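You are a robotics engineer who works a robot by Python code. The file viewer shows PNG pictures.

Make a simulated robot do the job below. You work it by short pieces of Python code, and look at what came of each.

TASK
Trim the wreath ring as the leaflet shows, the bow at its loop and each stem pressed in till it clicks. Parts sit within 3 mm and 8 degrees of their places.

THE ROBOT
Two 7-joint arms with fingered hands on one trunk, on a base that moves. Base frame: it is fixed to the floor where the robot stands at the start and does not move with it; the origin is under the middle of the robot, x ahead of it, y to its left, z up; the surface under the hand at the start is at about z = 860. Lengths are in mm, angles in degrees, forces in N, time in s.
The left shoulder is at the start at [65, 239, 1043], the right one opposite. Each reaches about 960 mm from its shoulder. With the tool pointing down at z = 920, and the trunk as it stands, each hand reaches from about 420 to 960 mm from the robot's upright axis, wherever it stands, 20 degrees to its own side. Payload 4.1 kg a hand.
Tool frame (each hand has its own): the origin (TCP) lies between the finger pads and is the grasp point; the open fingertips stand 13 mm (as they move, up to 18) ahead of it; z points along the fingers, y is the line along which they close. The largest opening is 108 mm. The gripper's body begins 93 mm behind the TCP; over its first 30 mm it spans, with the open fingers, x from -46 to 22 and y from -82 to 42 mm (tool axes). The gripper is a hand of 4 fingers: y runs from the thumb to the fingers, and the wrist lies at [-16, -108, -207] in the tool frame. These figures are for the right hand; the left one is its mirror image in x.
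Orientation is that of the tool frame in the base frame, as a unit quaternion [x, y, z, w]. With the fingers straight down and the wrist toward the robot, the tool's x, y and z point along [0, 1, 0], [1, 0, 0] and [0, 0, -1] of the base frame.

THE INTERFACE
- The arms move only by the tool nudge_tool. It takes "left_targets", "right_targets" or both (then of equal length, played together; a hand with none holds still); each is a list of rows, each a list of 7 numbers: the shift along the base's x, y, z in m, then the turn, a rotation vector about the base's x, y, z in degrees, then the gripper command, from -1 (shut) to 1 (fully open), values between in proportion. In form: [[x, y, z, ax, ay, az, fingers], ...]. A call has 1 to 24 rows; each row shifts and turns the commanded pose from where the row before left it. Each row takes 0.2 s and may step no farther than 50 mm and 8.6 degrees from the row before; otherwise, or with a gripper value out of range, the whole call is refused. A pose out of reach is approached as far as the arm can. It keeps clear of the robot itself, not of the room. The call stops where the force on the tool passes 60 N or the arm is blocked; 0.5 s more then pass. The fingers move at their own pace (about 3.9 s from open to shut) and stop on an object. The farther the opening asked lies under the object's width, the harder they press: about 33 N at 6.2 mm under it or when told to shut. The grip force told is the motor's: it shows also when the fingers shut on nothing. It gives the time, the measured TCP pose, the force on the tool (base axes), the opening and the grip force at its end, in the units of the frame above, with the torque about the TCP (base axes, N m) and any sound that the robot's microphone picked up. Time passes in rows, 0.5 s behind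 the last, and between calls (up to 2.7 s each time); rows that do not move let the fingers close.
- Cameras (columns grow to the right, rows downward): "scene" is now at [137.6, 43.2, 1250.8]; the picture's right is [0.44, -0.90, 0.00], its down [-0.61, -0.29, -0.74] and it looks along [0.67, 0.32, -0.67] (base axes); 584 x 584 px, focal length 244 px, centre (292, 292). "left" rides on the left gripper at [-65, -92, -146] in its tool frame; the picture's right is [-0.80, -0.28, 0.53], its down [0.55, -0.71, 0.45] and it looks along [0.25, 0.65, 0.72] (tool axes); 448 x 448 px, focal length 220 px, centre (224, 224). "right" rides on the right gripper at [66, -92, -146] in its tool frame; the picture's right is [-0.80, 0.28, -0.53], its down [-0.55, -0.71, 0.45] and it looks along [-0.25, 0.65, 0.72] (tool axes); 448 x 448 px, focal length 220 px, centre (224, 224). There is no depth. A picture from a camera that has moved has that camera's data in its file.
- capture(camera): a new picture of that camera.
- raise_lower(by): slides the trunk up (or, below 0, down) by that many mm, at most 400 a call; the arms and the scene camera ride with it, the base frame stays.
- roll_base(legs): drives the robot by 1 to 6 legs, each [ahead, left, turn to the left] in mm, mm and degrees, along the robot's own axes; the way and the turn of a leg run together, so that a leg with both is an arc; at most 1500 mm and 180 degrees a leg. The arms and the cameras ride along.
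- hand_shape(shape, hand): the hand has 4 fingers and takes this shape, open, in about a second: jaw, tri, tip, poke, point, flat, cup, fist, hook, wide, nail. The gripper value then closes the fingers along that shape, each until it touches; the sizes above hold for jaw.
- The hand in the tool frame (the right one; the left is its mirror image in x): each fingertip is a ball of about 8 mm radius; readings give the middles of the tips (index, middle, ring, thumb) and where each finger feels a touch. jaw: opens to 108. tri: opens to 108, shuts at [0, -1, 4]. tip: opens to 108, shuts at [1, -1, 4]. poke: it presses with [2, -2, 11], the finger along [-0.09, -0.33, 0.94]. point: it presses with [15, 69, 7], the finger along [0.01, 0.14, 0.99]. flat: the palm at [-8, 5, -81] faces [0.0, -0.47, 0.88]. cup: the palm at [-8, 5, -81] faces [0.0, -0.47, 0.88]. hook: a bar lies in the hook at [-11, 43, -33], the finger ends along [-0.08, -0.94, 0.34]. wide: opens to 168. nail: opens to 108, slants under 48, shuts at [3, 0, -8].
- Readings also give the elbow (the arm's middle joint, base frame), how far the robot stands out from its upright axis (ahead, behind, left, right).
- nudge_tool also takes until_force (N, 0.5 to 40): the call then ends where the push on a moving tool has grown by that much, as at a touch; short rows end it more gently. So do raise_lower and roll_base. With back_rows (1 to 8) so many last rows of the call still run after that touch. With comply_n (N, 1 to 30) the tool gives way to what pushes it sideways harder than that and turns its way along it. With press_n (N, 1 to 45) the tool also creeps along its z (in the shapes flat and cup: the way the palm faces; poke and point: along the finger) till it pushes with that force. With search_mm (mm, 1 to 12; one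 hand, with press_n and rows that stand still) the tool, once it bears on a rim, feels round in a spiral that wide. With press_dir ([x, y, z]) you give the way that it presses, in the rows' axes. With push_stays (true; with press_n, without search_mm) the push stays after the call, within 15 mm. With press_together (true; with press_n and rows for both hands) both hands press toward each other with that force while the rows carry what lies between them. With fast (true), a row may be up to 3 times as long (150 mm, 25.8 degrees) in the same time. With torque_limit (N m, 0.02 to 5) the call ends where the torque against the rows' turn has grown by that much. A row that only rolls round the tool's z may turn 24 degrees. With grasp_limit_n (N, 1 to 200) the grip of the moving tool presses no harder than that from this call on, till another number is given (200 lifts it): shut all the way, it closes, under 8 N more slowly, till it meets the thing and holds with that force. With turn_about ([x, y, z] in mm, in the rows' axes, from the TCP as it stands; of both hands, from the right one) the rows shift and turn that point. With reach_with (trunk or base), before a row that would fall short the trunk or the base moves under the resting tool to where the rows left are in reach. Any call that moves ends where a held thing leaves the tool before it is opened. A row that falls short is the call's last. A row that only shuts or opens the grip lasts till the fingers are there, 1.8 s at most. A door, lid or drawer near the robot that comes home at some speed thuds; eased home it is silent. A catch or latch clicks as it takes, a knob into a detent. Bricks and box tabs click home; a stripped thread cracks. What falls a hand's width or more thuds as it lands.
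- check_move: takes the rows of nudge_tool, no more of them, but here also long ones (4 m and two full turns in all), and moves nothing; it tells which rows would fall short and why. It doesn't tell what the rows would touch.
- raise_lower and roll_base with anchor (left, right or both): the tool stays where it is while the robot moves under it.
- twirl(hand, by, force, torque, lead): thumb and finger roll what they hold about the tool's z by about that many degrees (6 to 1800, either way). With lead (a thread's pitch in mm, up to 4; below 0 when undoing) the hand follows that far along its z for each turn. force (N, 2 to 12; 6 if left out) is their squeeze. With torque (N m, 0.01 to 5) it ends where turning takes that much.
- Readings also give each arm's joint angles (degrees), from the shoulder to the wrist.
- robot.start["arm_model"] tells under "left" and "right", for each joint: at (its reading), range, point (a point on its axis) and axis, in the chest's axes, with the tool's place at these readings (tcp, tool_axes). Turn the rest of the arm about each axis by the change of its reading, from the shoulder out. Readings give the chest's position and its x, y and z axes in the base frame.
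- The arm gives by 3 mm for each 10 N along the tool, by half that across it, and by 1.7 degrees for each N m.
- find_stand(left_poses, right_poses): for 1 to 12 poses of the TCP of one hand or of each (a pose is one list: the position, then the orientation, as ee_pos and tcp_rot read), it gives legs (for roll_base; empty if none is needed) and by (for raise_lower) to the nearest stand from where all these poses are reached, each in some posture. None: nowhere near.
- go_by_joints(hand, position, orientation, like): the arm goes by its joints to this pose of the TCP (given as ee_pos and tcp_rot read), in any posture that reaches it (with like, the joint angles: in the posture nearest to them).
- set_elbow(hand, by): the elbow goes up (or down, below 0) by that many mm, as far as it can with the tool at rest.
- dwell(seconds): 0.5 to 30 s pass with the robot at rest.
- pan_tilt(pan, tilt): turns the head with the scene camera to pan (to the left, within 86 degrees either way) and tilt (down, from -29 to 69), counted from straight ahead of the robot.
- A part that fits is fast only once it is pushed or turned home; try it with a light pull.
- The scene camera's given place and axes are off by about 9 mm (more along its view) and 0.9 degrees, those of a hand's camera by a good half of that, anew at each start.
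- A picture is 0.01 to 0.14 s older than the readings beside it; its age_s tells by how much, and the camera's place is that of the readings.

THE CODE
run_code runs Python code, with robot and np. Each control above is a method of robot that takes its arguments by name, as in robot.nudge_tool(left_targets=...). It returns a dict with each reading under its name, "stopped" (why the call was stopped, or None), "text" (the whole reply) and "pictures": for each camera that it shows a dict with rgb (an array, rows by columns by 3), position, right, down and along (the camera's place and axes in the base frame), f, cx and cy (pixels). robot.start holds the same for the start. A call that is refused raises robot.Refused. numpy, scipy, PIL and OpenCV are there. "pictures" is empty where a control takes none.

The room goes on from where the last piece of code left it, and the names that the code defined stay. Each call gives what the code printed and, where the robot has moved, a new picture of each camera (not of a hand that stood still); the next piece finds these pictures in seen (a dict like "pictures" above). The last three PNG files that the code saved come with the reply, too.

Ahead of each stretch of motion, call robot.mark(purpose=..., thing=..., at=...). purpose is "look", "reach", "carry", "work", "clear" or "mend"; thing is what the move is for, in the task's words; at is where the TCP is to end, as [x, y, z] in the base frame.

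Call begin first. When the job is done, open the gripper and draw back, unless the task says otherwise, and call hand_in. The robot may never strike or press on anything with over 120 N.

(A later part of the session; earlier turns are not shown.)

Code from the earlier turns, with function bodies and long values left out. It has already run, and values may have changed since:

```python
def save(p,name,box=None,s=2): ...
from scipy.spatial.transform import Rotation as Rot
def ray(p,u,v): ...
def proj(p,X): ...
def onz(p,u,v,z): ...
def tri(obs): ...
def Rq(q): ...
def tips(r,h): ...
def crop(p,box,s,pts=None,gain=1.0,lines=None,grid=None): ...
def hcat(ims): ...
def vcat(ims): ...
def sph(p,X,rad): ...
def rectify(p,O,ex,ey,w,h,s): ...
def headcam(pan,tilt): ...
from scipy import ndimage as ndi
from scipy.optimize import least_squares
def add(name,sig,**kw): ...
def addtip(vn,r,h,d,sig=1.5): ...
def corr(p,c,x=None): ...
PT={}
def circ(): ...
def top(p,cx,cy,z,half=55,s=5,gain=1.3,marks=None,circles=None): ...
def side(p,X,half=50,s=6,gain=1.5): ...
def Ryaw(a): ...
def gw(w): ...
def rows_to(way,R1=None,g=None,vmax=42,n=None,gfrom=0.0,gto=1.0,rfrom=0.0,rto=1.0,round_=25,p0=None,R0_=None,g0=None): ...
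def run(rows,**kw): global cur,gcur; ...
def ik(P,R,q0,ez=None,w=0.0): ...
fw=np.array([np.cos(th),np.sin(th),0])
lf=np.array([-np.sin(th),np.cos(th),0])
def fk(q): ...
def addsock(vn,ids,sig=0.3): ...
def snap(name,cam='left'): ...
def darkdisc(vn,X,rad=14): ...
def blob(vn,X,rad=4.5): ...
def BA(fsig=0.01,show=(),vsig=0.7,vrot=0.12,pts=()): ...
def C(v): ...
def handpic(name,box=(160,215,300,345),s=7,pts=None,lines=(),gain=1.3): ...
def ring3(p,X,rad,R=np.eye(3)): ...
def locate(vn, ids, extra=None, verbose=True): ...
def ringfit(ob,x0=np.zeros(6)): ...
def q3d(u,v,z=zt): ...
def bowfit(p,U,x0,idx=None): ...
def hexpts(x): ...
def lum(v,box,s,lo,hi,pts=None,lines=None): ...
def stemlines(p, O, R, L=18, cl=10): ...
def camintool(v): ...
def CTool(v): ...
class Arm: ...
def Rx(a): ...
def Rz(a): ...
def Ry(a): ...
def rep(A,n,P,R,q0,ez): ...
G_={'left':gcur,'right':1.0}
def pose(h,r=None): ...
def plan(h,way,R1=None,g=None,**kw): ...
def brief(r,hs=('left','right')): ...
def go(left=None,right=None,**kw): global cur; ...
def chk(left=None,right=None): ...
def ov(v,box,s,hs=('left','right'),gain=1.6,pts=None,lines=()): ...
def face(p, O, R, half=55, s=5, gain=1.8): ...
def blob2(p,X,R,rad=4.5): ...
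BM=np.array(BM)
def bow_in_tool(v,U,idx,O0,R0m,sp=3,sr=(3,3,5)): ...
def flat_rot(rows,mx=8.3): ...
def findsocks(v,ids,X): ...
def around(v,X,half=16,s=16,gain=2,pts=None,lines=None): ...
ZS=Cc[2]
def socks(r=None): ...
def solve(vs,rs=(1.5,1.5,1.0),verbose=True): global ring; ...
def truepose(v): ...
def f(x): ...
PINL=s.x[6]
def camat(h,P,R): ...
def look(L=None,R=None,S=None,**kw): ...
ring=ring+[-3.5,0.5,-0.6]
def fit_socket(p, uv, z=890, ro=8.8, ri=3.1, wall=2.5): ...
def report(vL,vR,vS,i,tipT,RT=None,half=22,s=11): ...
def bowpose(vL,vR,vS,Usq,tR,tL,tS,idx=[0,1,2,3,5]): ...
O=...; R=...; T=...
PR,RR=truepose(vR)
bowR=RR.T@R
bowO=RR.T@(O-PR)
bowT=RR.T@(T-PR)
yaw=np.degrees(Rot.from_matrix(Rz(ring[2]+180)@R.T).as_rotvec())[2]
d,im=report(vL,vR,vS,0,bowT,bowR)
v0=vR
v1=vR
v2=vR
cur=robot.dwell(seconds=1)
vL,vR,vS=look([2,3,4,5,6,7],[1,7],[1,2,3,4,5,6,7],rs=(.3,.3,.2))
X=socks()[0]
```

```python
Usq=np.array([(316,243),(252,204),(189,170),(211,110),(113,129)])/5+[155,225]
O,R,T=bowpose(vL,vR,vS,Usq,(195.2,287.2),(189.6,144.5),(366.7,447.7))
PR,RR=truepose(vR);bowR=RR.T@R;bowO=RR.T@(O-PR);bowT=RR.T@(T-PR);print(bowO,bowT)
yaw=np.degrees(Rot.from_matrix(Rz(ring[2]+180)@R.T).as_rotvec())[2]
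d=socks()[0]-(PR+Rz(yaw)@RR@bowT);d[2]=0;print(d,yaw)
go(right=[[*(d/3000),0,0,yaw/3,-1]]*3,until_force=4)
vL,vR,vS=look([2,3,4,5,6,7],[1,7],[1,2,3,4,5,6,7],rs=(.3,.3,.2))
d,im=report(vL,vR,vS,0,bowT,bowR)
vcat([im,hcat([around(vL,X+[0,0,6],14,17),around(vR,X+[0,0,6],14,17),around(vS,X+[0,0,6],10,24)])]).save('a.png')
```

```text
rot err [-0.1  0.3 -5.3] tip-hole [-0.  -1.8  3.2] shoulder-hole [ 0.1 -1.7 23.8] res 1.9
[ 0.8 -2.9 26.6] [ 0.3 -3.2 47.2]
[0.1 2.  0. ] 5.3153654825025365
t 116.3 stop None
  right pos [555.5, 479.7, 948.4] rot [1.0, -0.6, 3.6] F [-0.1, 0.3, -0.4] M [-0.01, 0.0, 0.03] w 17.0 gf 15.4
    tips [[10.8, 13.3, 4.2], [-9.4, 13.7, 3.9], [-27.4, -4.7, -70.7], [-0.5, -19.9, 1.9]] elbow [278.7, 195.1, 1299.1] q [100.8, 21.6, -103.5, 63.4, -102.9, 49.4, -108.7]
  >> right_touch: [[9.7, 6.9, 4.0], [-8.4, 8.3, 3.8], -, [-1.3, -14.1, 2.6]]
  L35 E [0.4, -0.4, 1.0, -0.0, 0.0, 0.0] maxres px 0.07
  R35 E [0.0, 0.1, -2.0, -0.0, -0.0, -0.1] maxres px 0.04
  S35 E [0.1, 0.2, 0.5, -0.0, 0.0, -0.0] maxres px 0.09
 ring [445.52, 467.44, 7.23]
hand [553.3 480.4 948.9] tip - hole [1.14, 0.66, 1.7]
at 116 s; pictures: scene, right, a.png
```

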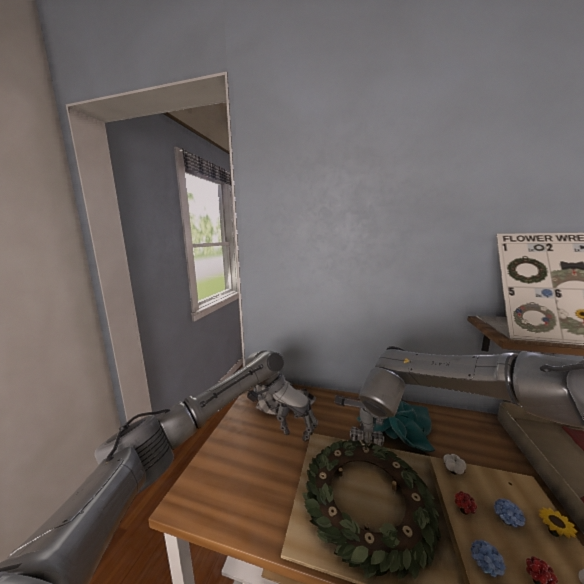

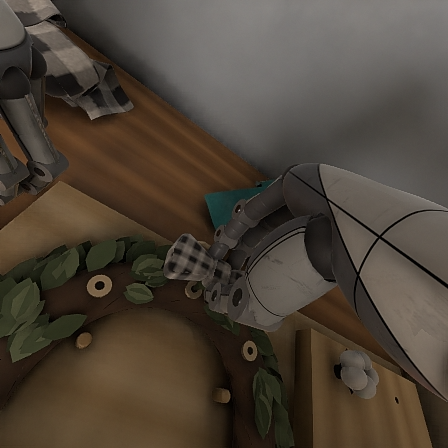

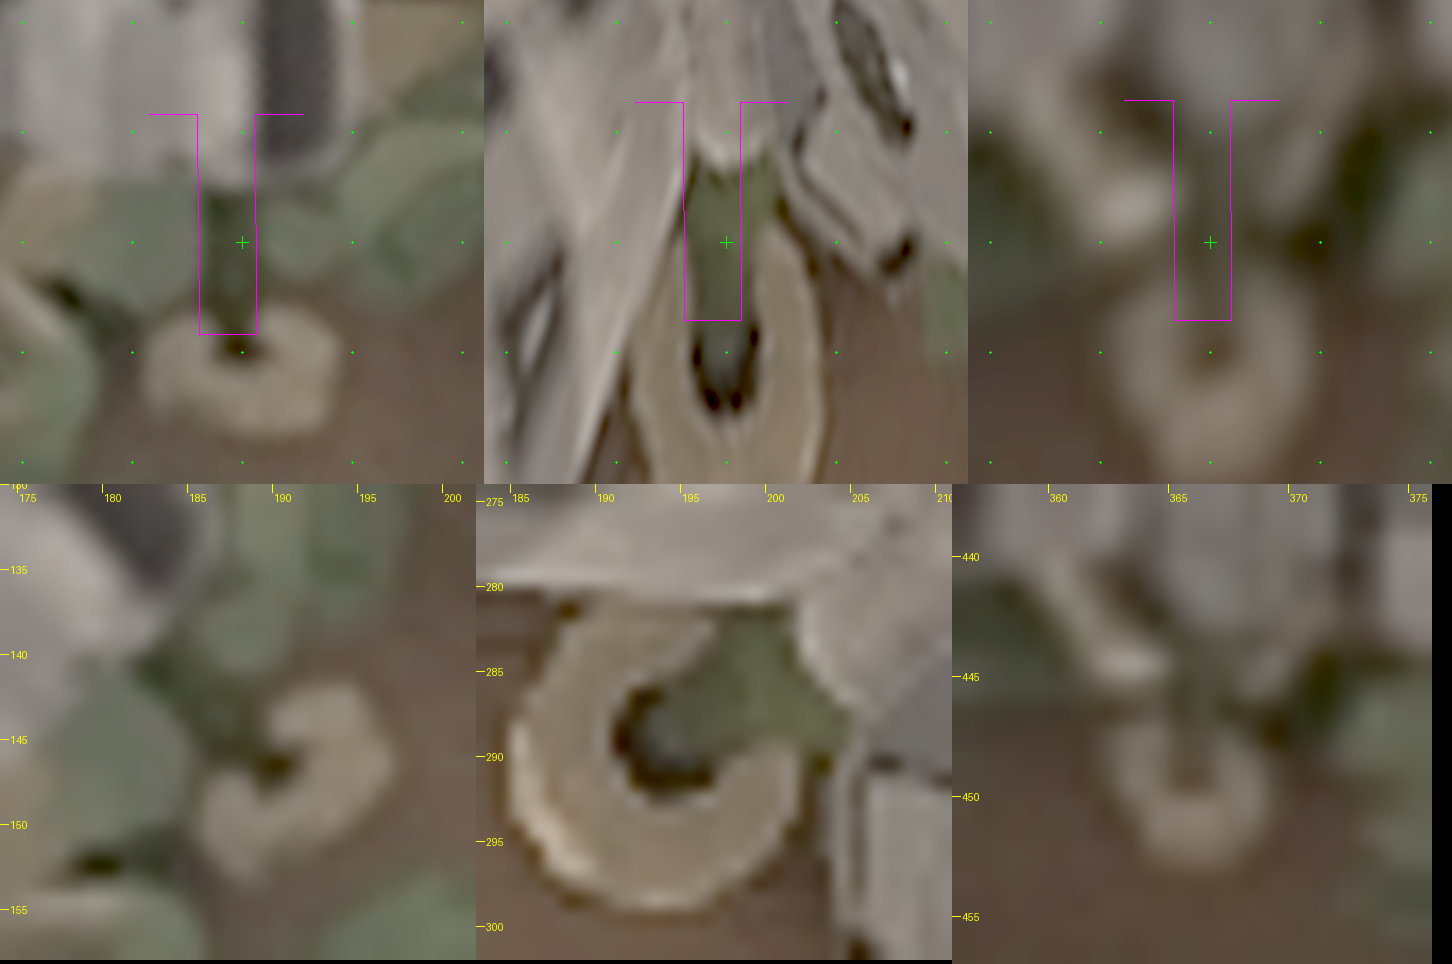

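```python
go(right=[[-.0003,0,-.0007,0,0,0,-1],[-.0003,0,-.0008,0,0,0,-1]]+[[0,0,-.001,0,0,0,-1]]*9,until_force=3)
vL,vR,vS=look([2,3,4,5,6,7],[1,7],[1,2,3,4,5,6,7],rs=(.5,.5,.3))
d,im=report(vL,vR,vS,0,bowT,bowR)
vcat([im,hcat([around(vL,X+[0,0,6],14,17),around(vR,X+[0,0,6],14,17),around(vS,X+[0,0,6],10,24)])]).save('a.png')
```

```text
t 119.7 stop None
  right pos [552.1, 476.2, 937.9] rot [1.0, -0.8, 3.6] F [0.8, 0.5, 0.6] M [0.0, -0.04, 0.03] w 17.1 gf 15.8
    tips [[10.8, 13.3, 4.2], [-9.4, 13.7, 3.9], [-27.4, -4.7, -70.7], [-0.5, -19.9, 1.9]] elbow [283.3, 193.7, 1292.5] q [100.3, 21.5, -104.0, 64.0, -104.0, 48.9, -107.3]
  >> right_touch: [[10.1, 8.0, 4.2], [-7.9, 8.3, 3.9], -, [0.6, -13.5, 1.8]]
  L36 E [0.2, -0.2, 1.0, -0.0, 0.0, 0.0] maxres px 0.12
  R36 E [0.1, -1.2, -1.0, 0.0, 0.0, -0.0] maxres px 0.03
  S36 E [0.1, 0.0, 0.3, 0.0, -0.0, 0.0] maxres px 0.11
 ring [445.43, 467.44, 7.19]
hand [551.3 479.2 939.4] tip - hole [-0.67, -0.44, -7.78]
at 120 s; pictures: scene, right, a.png
```

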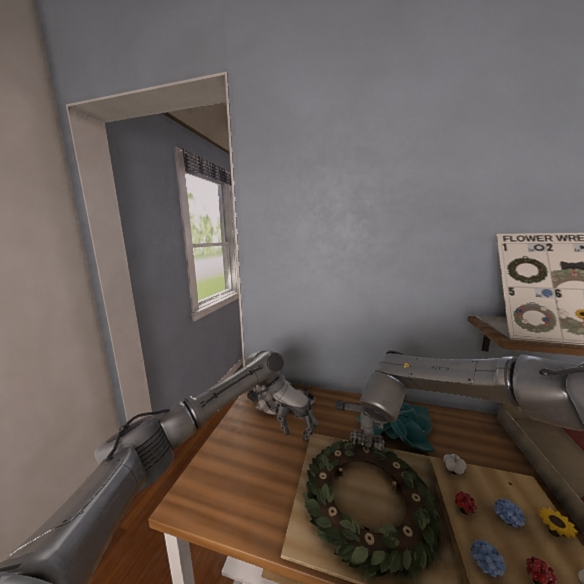

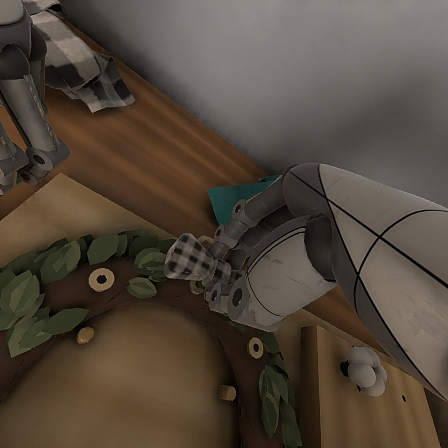

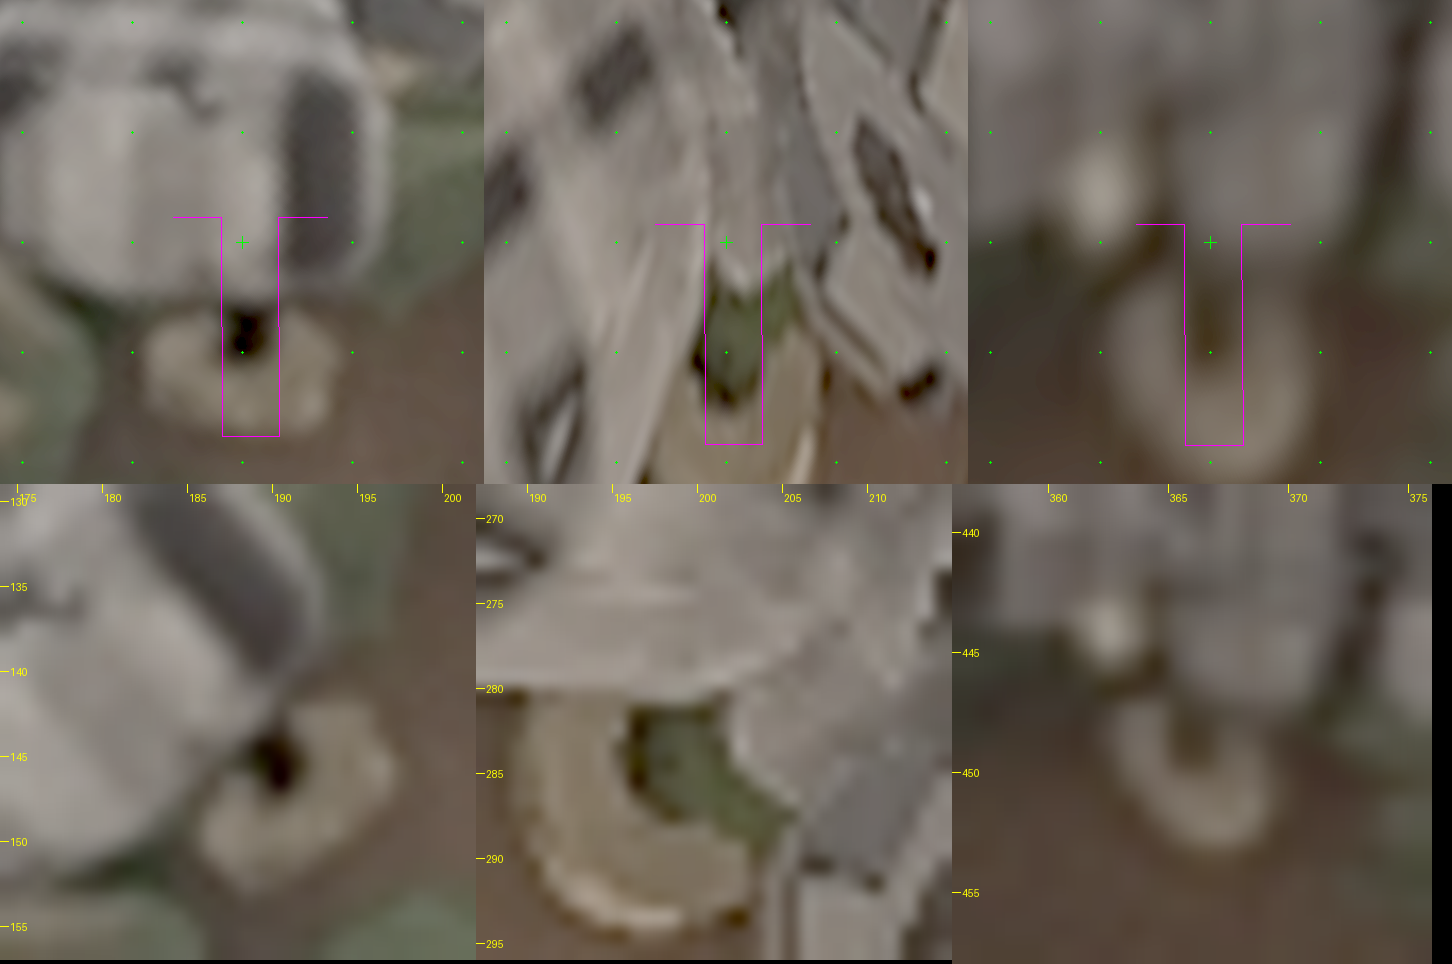

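```python
go(right=[[.0002,.0001,-.0015,0,0,0,-1]]*2+[[0,0,-.0015,0,0,0,-1]]*3+[[0,0,-.001,0,0,0,-1]]*9,until_force=10)
vL,vR,vS=look([2,3,4,5,6,7],[1,7],[1,2,3,4,5,6,7],rs=(.5,.5,.3))
d,im=report(vL,vR,vS,0,bowT,bowR)
vcat([im,hcat([ov(v,(155,225,245,315),6,hs=(),gain=2) for v in ('R36',vR)])]).save('a.png')
```

```text
t 123.3 stop stopped in row 14 (right hand): the force on the tool changed by as much as was asked; the commanded pose now lies on the row's line, as far along as the tool got
  right pos [553.8, 477.7, 926.5] rot [0.9, -0.7, 3.6] F [-1.3, -0.7, 3.8] M [-0.02, 0.0, 0.01] w 17.7 gf 16.0
    tips [[11.4, 12.4, 4.7], [-9.1, 13.6, 3.3], [-27.4, -4.7, -70.7], [-1.2, -19.9, 2.7]] elbow [287.5, 197.4, 1284.1] q [99.1, 20.6, -104.2, 62.6, -104.3, 48.2, -107.6]
  >> right_touch: [[9.4, 6.6, 2.6], [-7.8, 7.8, 3.4], -, [0.4, -13.8, 2.7]]
  >> heard: snap
  L37 E [0.3, -0.3, 1.0, -0.0, -0.0, 0.0] maxres px 0.07
  R37 E [-1.6, -0.9, -0.8, 0.0, -0.0, 0.1] maxres px 0.02
  S37 E [0.1, 0.2, 0.7, -0.0, 0.0, -0.0] maxres px 0.13
 ring [445.4, 467.24, 7.18]
hand [552.5 480.  927.7] tip - hole [0.43, 0.61, -19.48]
at 123 s; pictures: scene, right, a.png
```

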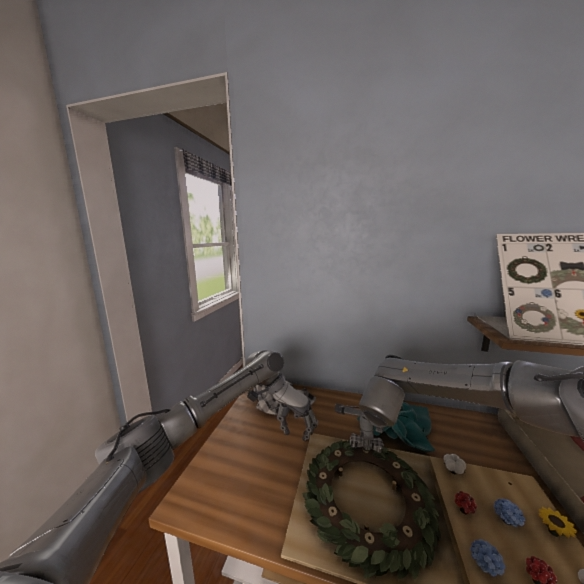

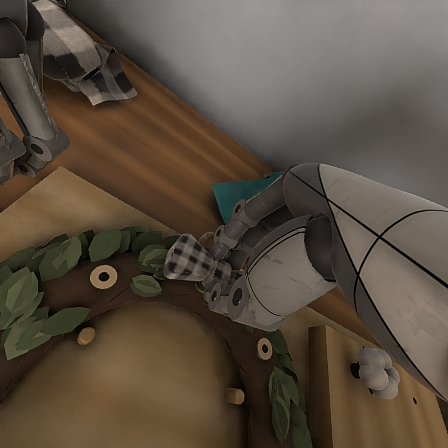

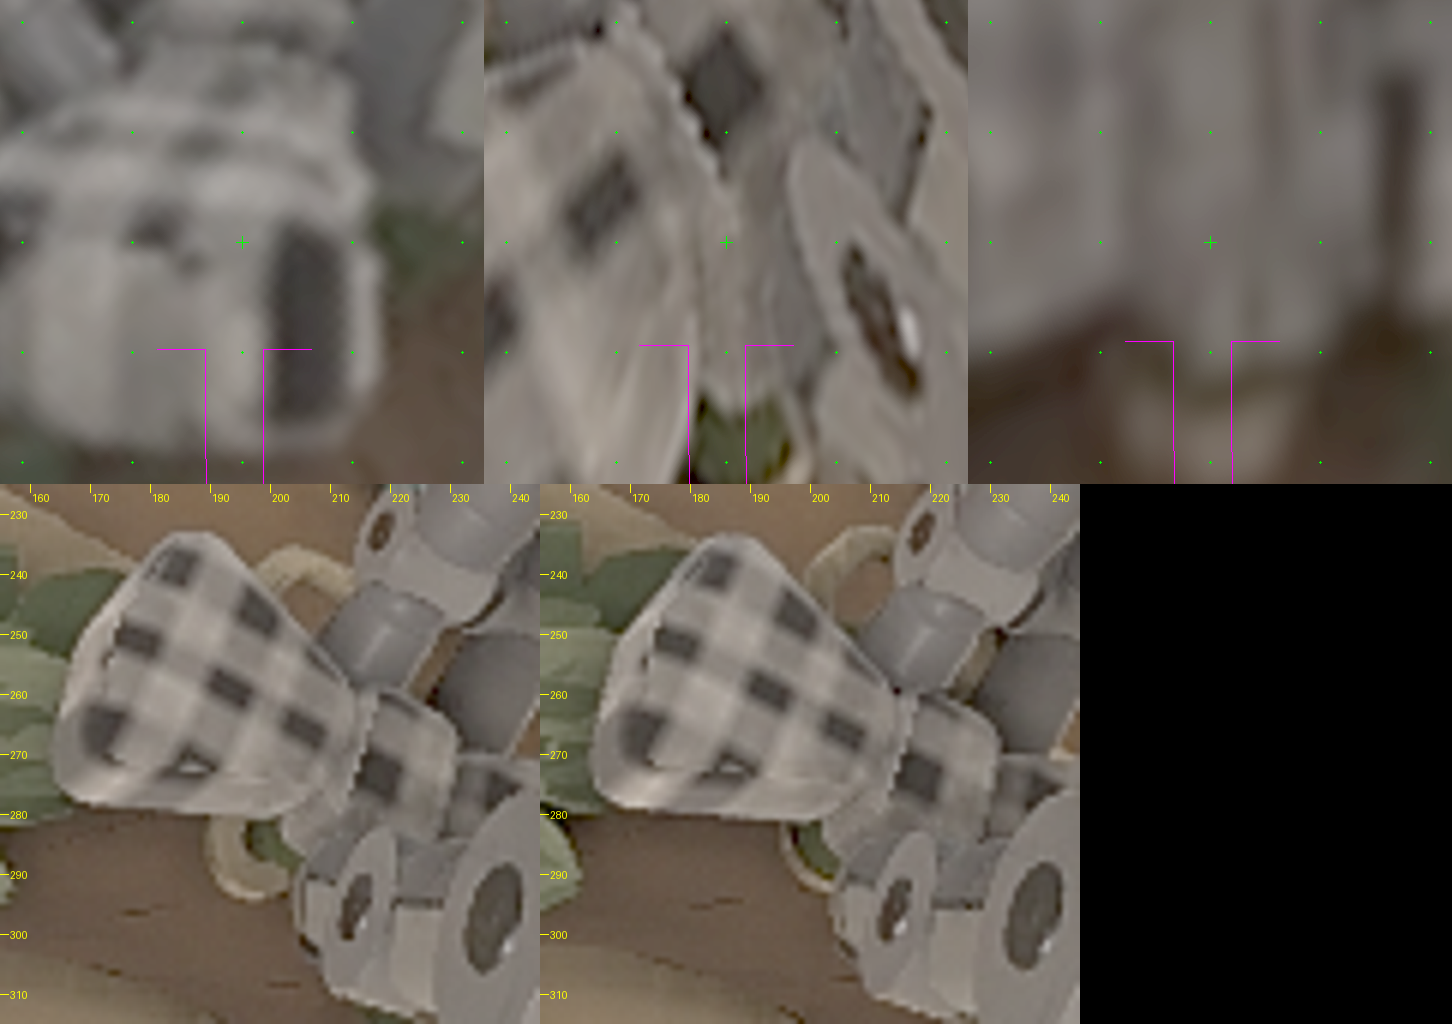

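```python
Usq=np.array([(918-540,778-484),(842-540,730-484),(767-540,689-484),(795-540,617-484),(676-540,642-484)])/6+[155,225]
p=C(vR);f=lambda x:(proj(p,socks()[0]+[0,0,x[0]]+BM[[0,1,2,3,5]]@Rz(ring[2]+180+x[1]).T)-Usq).ravel()
s=least_squares(f,[0,0]);print('height, yaw err',s.x,s.fun)
robot.mark(purpose="work",thing="bow",at=[553,479,930])
go(right=[[0,0,.001,0,0,0,-1]]*3+[[0,0,0,0,0,0,-1]]*3)
vL,vR,vS=look([2,3,4,5,6,7],[1,7],[1,2,3,4,5,6,7],rs=(.5,.5,.3))
d,im=report(vL,vR,vS,0,bowT,bowR)
hcat([ov(v,(155,225,245,315),6,hs=(),gain=2) for v in ('R37',vR)]).save('a.png')
```

```text
height, yaw err [ 0.  -2.1] [-0.5  0.9  0.2  0.6  0.5  0.4  1.1 -0.1  0.3  0.2]
t 125.0 stop None
  right pos [554.3, 478.3, 928.5] rot [0.9, -0.7, 3.6] F [-0.3, -0.4, -1.9] M [-0.03, -0.01, 0.0] w 17.6 gf 15.8
    tips [[10.5, 13.8, 4.1], [-9.1, 12.7, 4.2], [-27.4, -4.7, -70.7], [-1.2, -19.9, 2.7]] elbow [284.2, 197.1, 1287.5] q [99.3, 20.6, -104.1, 62.7, -104.3, 48.4, -107.6]
  >> left_mean force: [0.04, 0.22, -0.11]
  >> right_mean force: [-0.22, -0.16, -1.63]
  >> right_touch: [[10.0, 7.5, 3.7], [-8.0, 7.4, 3.9], -, [0.0, -14.0, 3.0]]
  L38 E [0.7, -0.6, 1.1, -0.0, 0.2, -0.1] maxres px 0.2
  R38 E [-1.6, 0.4, -0.5, -0.1, -0.0, 0.1] maxres px 0.04
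  S38 E [0.4, 0.5, 0.6, -0.1, 0.0, 0.0] maxres px 0.17
 ring [445.57, 467.31, 7.29]
hand [552.3 480.3 928.4] tip - hole [0.12, 0.66, -18.79]
at 125 s; pictures: scene, a.png
```

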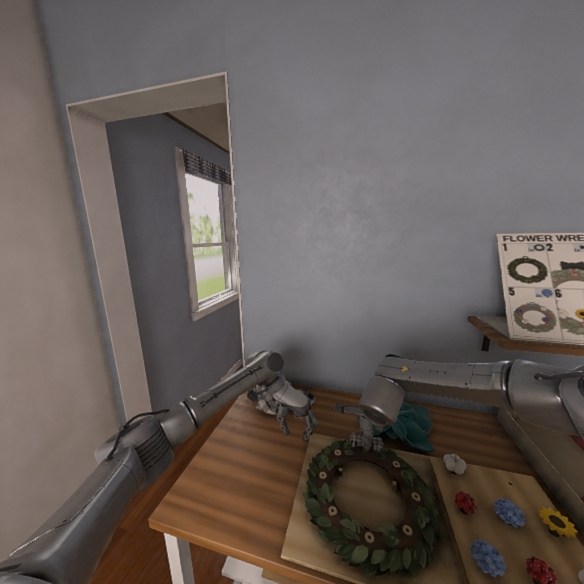

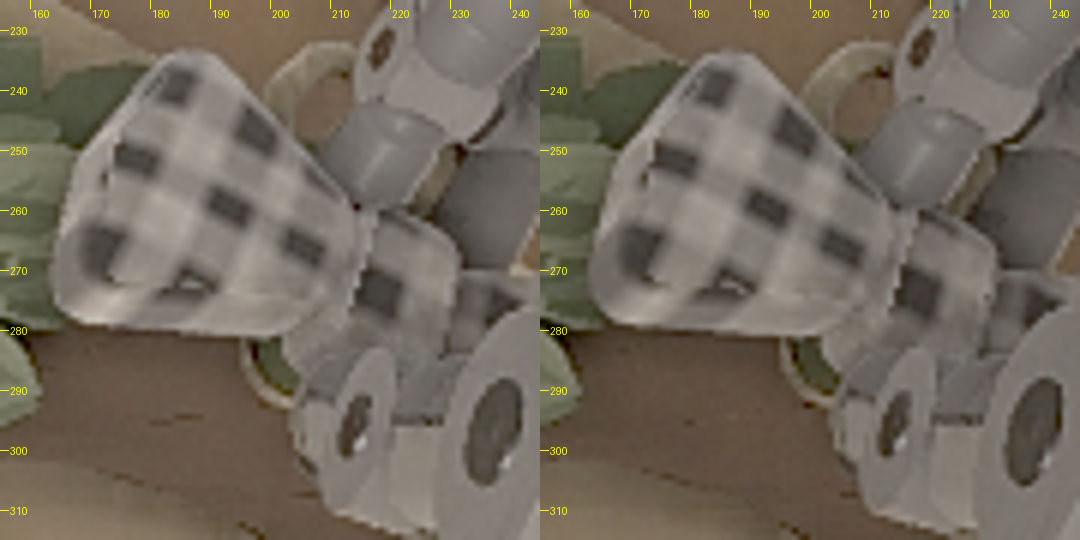

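```python
ZB=PT['bFL'][2];c0=np.array([477.9,191.5,ZB])
HP={'cotA':c0+96*fw+68*lf,'redA':c0+78*lf,'bluA':c0,'sun':c0-78*lf,'bluB':c0-96*fw+78*lf,'redB':c0-96*fw,'cotB':c0-96*fw-78*lf}
print(HP)
def sv(v,n): return side(C(v),HP[n]+[0,0,20],32,6,gain=1.8)
vcat([hcat([sv('L13','cotA'),sv('L15','cotA'),sv('R36','cotA'),sv('L3','cotA')]),hcat([sv('L13','redA'),sv('L15','redA'),sv('L26','redA'),sv('S2','redA')]),hcat([sv('L13','bluB'),sv('L14','bluA'),sv('L13','sun'),sv('L18','sun')])]).save('a.png')
hcat([top(C('R19'),*HP['cotA'][:2],ZB+25,32,6),top(C('R19'),*HP['redA'][:2],ZB+23,32,6),top(C('R18'),*HP['cotB'][:2],ZB+25,32,6),top(C('R1'),*HP['cotB'][:2],ZB+25,32,6)]).save('b.png')
```

```text
{'cotA': array([565.2, 270.4, 894.3]), 'redA': array([468.7, 269. , 894.3]), 'bluA': array([477.9, 191.5, 894.3]), 'sun': array([487.1, 114. , 894.3]), 'bluB': array([373.3, 257.6, 894.3]), 'redB': array([382.6, 180.1, 894.3]), 'cotB': array([391.8, 102.7, 894.3])}
at 125 s; pictures: a.png, b.png
```

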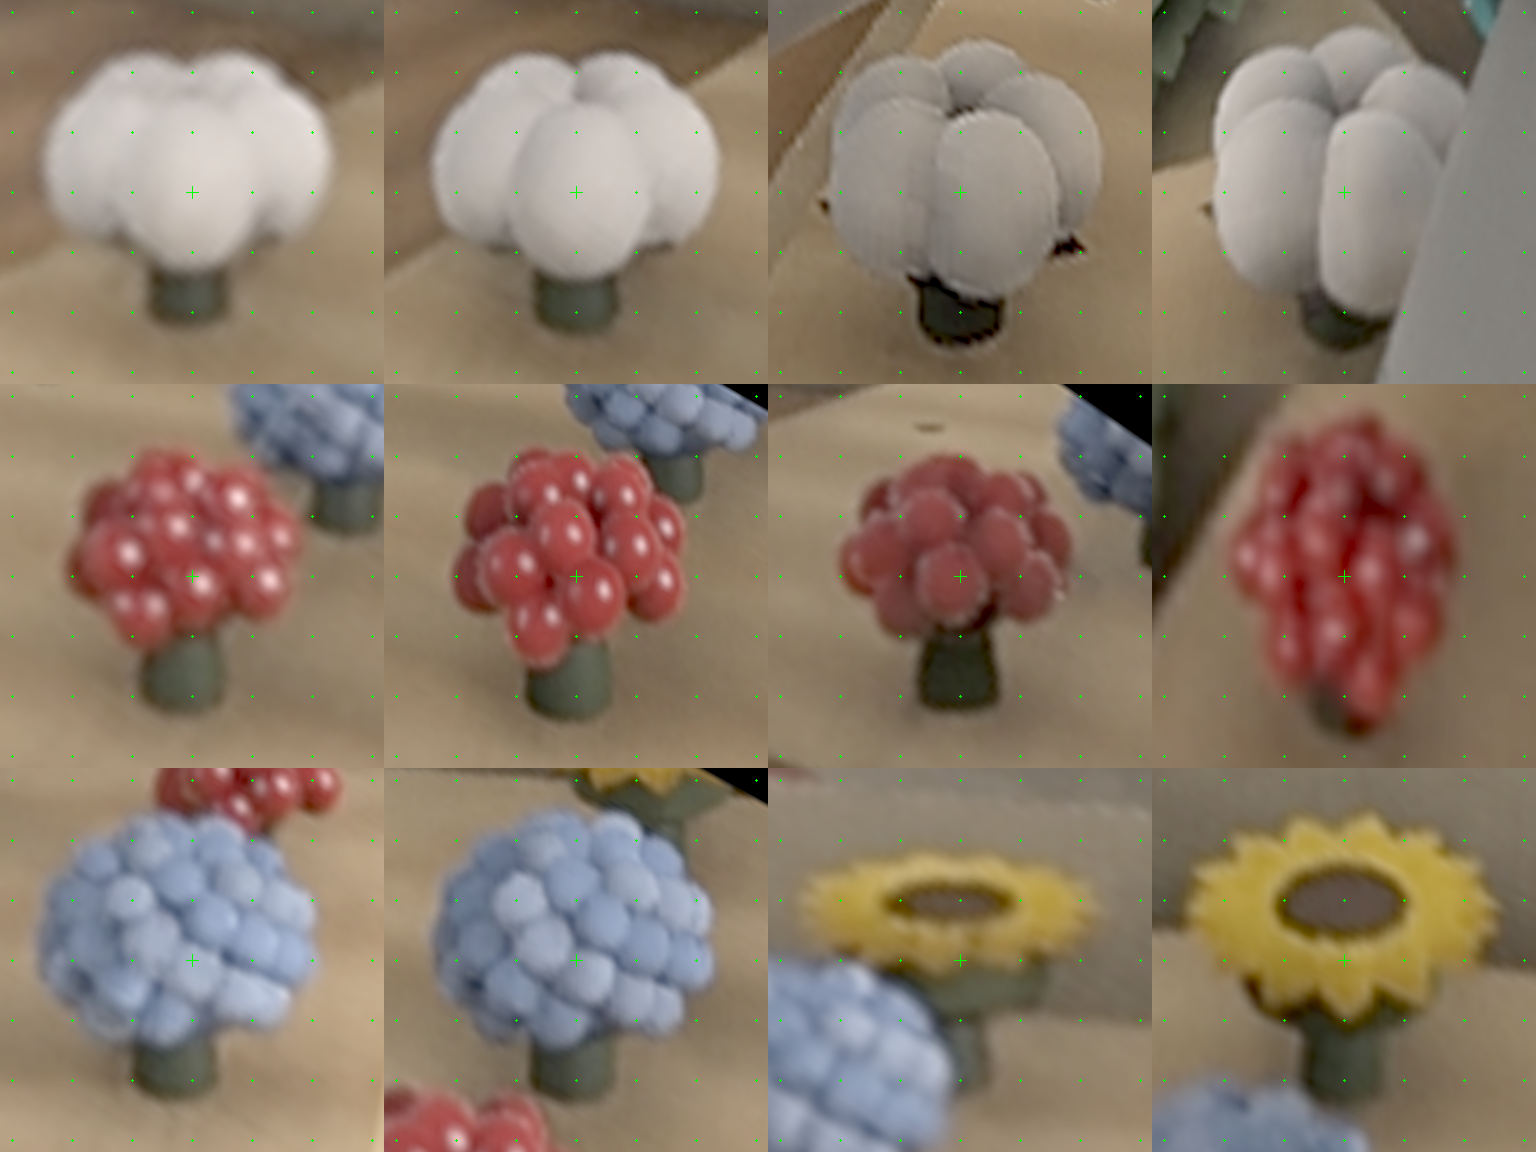

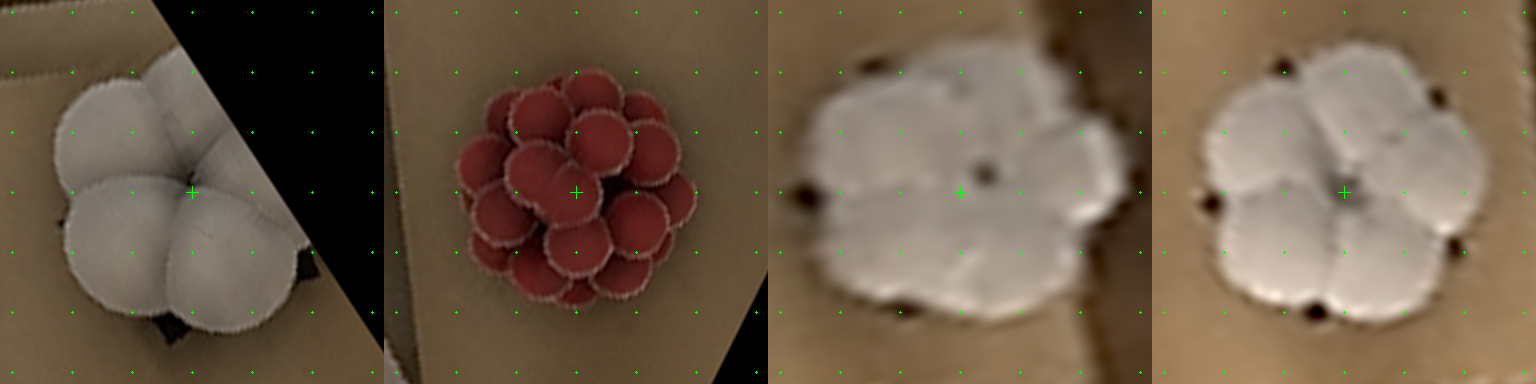

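```python
HZ={'cot':26,'red':24,'blu':22.5,'sun':21};HW={'cot':46,'red':38,'blu':48,'sun':54}
def release_and_reach(n,yaw,wopen,thing,prev,lift=None,n_=14,dz=0,wapp=None):
    PR,RR=truepose(vR)
    robot.mark(purpose="clear",thing=prev,at=(PR+[0,0,40]).round().tolist())
    go(right=[[0,0,-.001,0,0,0,-1],[0,0,0,0,0,0,gw(wopen)]])
    PR=PR-[0,0,1];Rg=Ryaw(yaw);Pg=HP[n]+[0,0,HZ[n[:3]]+3.5+dz]-Rg@[-0.8,0,0];zt=972 if lift is None else lift
    robot.mark(purpose="reach",thing=thing,at=(Pg-[0,0,dz]).round().tolist())
    rows=plan('right',[[*PR[:2],zt],[*Pg[:2],zt],Pg],Rg,gw(HW[n[:3]]+16 if wapp is None else wapp),p0=PR,R0_=RR,round_=18,n=n_,rfrom=0.15,rto=0.8,gfrom=0.12,gto=0.5)
    chk(right=rows);go(right=rows)
release_and_reach('cotA',-10,44,"cotton stem","bow")
vL,vR,vS=look()
def headov(v,n,box=(165,215,285,335),s=7):
    p=C(v);return ov(v,box,s,hs=('right',),gain=2,lines=[ring3(p,HP[n],7),ring3(p,HP[n]+[0,0,HZ[n[:3]]-1],HW[n[:3]]/2)],pts=[HP[n]+[0,0,HZ[n[:3]]-1]])
hcat([headov(vR,'cotA'),side(C(vL),HP['cotA']+[0,0,35],60,6,gain=2)]).save('a.png')
```

```text
t 126.8 stop None
  right pos [553.9, 478.1, 928.1] rot [0.9, -0.7, 3.6] F [0.1, 0.8, 0.0] M [0.0, 0.01, -0.01] w 43.3 gf 0.0
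    tips [[10.0, 29.7, 4.1], [-10.0, 28.6, 3.3], [-27.0, -7.9, -59.8], [-2.8, -31.0, 3.6]] elbow [284.2, 197.1, 1287.5] q [99.3, 20.6, -104.2, 62.7, -104.3, 48.4, -107.5]
14 rows: every row is in reach
t 129.9 stop None
  right pos [566.2, 269.4, 923.6] rot [-0.1, -0.1, -10.1] F [0.6, -0.1, -0.5] M [-0.01, 0.03, -0.01] w 60.9 gf 0.0
    tips [[8.4, 38.3, 4.4], [-9.1, 38.8, 3.4], [-27.0, -7.9, -59.8], [-4.1, -39.0, 2.8]] elbow [261.9, 61.1, 1308.9] q [97.5, 41.3, -109.4, 75.7, -108.4, 48.0, -100.7]
at 130 s; pictures: scene, right, a.png
```

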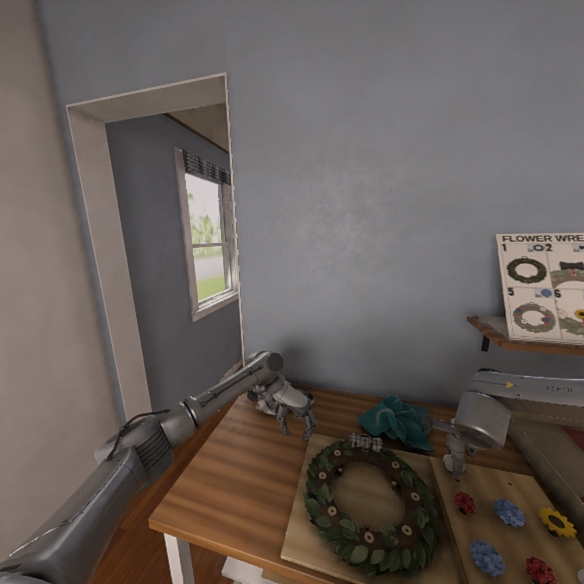

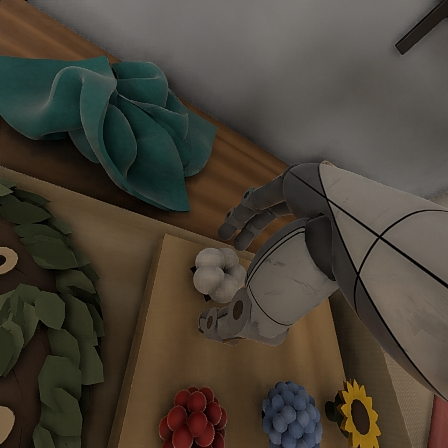

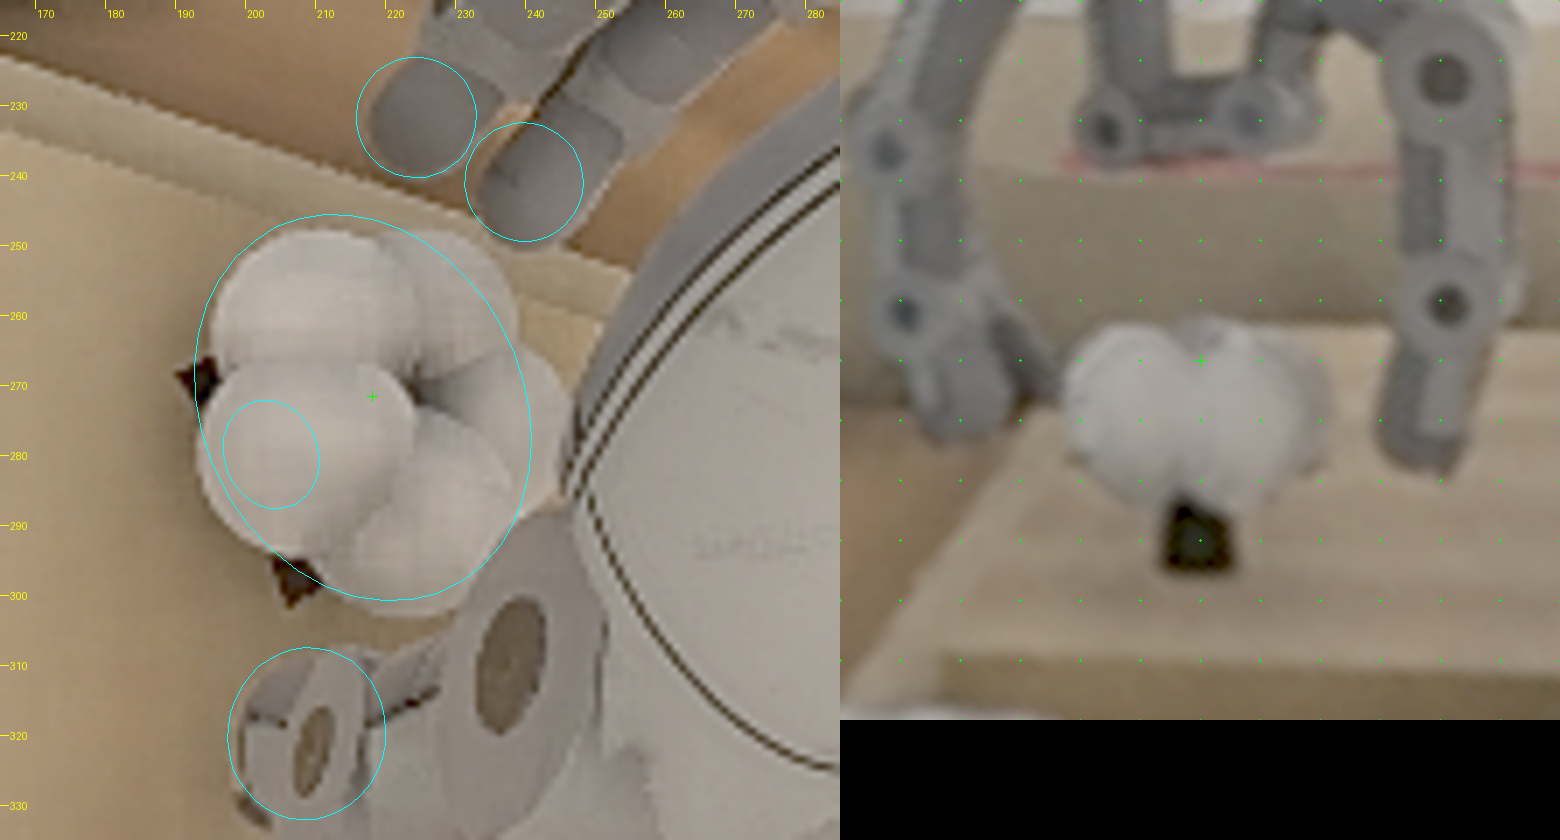

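```python
def grip(uv,zc=4.5,dz=0,force=15,w=46):
    c=onz(CTool(vR),*uv,zc);print('head in tool',c);PR,RR=pose('right');d=RR@[c[0]+0.8,c[1]+0.5,0];d[2]=dz
    if np.linalg.norm(d)<1.5: d*=0
    d=d/2000;w0=(G_['right']+1)*54
    go(right=([[*d,0,0,0,gw(w0)],[*d,0,0,0,gw(w0-5)]] if np.any(d) else [])+[[0,0,0,0,0,0,-1]]*2,grasp_limit_n=force)
grip((220,274.5))
v0=vR;vL,vR,vS=look()
hcat([ov(v0,(175,225,265,325),6,hs=(),gain=2),ov(vR,(175,225,265,325),6,hs=(),gain=2),side(C(vL),HP['cotA']+[0,0,25],45,6,gain=2)]).save('a.png')
```

```text
head in tool [-1.2 -2.1  4.5]
t 132.3 stop None
  right pos [565.0, 268.6, 922.7] rot [-0.2, -0.1, -10.1] F [-0.6, -0.5, -0.1] M [-0.02, -0.01, -0.03] w 37.1 gf 14.7
    tips [[9.8, 26.0, 4.4], [-9.0, 25.6, 3.5], [-27.0, -7.1, -67.2], [-2.1, -27.9, 3.7]] elbow [261.9, 61.1, 1308.9] q [97.5, 41.3, -109.5, 75.9, -108.7, 48.1, -100.4]
  >> left_mean force: [-0.34, -0.04, -0.15]
  >> right_mean force: [0.19, -0.07, 0.43]
  >> right_touch: [[8.0, 21.5, 5.2], [-6.9, 20.9, 3.2], -, [-1.9, -21.9, 3.4]]
at 132 s; pictures: scene, right, a.png
```

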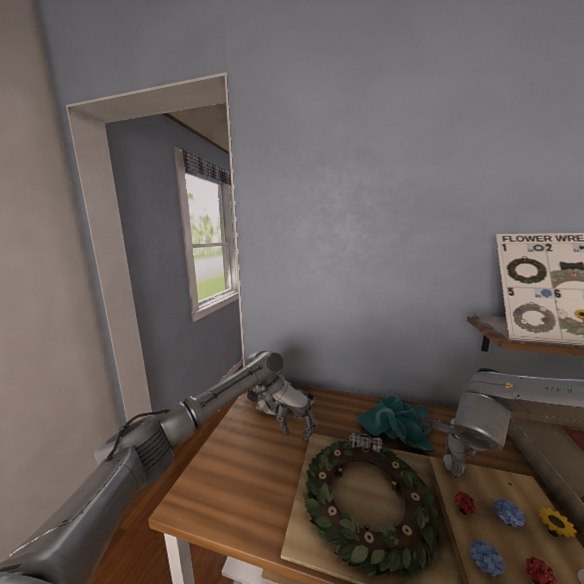

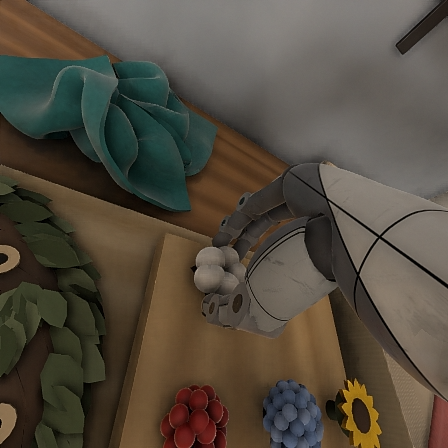

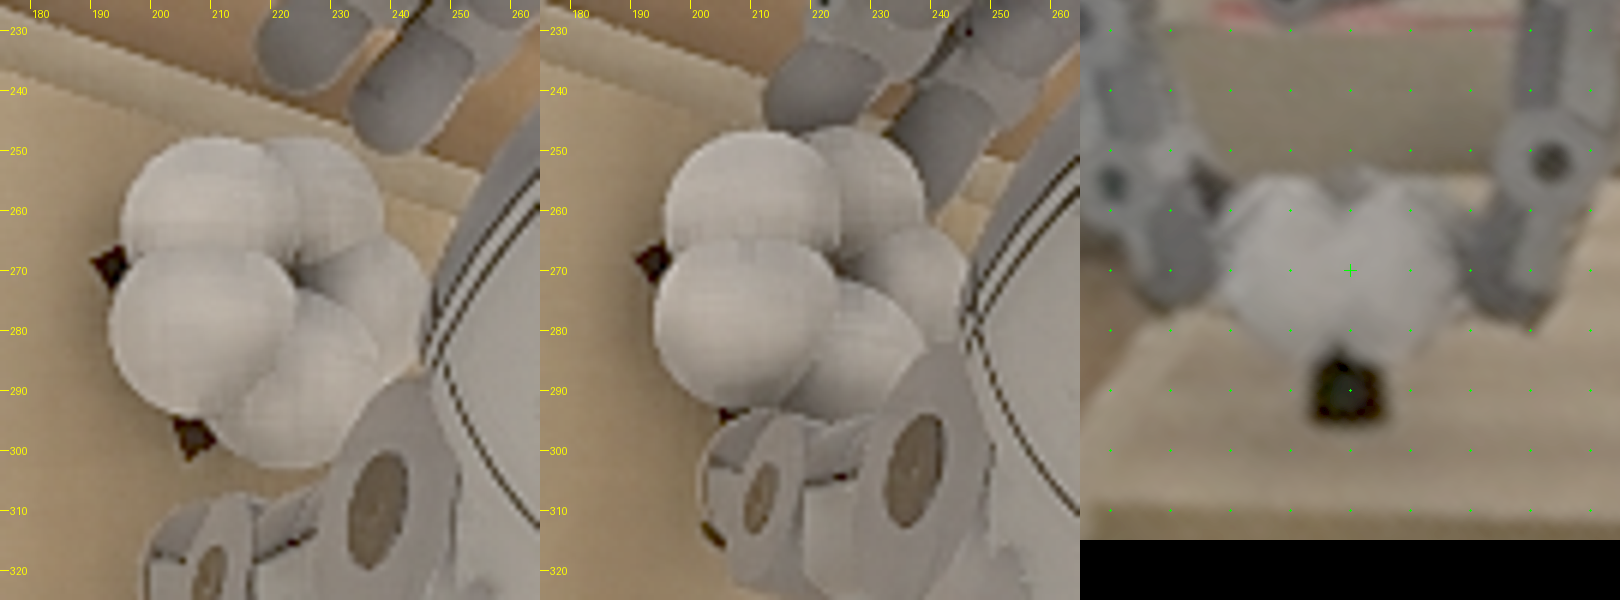

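```python
filled={0}
def good_socks(v,skip=()):
    p=C(v);X=socks();out=[];N=p['rgb'].shape[0]
    for i in range(8):
        if i in filled or i in skip: continue
        q0=proj(p,X[i])
        if (X[i]-p['position'])@p['along']<30 or q0.min()<12 or q0.max()>N-12: continue
        q=q0
        try:
            for k in range(2): q,pr=fit_socket(p,q,z=ZS)
        except Exception: continue
        Xq=onz(p,*q,ZS);g=np.asarray(p['rgb']).astype(float).mean(-1)
        val=lambda rad:ndi.map_coordinates(g,(ring3(p,Xq,rad)[:,::-1]-.5).T,order=1)
        a,b=val(6),val(0.5)
        if 8.2<pr[0]<9.8 and np.abs(q-q0).max()<5 and a.min()>0.62*a.max() and b.mean()<0.8*a.mean() and pr[1]<0.09*a.mean(): out.append(i)
    return out
def look2(skip=(),rs=(.4,.4,.25)):
    global vL,vR,vS
    vL,vR,vS=look();vs={v:good_socks(v,skip) for v in (vL,vR,vS)};print(vs);solve({v:i for v,i in vs.items() if i},rs=rs,verbose=False)
def carry(n,i,thing,yaw=None,via=(),zt=None,gap=8,n_=None):
    P,R=pose('right');Rt=R if yaw is None else Rz(yaw)@R
    Pt=socks()[i]+[0,0,gap]-Rt@tipT;Ptrue=HP[n]-[0,0,PINL]-R@tipT;zt=Ptrue[2]+(50 if zt is None else zt)
    robot.mark(purpose="carry",thing=thing,at=(Pt-[0,0,gap+20]).round().tolist())
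    rows=[[0,0,.002,0,0,0,-1],[0,0,.005,0,0,0,-1]]
    way=[[*Ptrue[:2],zt]]+[[*w,zt] for w in via]+[[*Pt[:2],zt],Pt]
    rows=plan('right',way,Rt,p0=Ptrue,round_=18,vmax=30,n=n_,rfrom=0.2,rto=0.85);chk(right=rows);go(right=rows)
tipT=np.array([-0.6,-0.6,49.8]);RT=None
carry('cotA',1,"cotton stem")
look2();d,im=report(vL,vR,vS,1,tipT,RT,half=25,s=10);im.save('a.png')
```

```text
10 rows: every row is in reach
t 134.8 stop None
  right pos [525.4, 400.6, 958.2] rot [-0.2, -0.1, -10.1] F [-0.2, 0.3, -0.4] M [-0.01, 0.0, 0.0] w 37.2 gf 15.1
    tips [[9.8, 26.3, 4.3], [-10.6, 25.0, 4.2], [-27.2, -4.2, -71.1], [-2.1, -27.9, 3.7]] elbow [274.5, 147.2, 1333.0] q [104.0, 29.5, -106.7, 76.8, -106.3, 57.7, -90.9]
  >> right_touch: [[7.0, 20.3, 4.3], [-7.1, 21.0, 3.7], -, [-1.8, -23.2, 3.0]]
{'L41': [2, 3, 4, 5, 7], 'R41': [], 'S41': [2, 3, 4, 5, 6, 7]}
 ring [445.7, 467.4, 7.4]
hand [525.8 402.  957.3] tip - hole [-3.4, -2.22, 7.61]
at 135 s; pictures: scene, right, a.png
```

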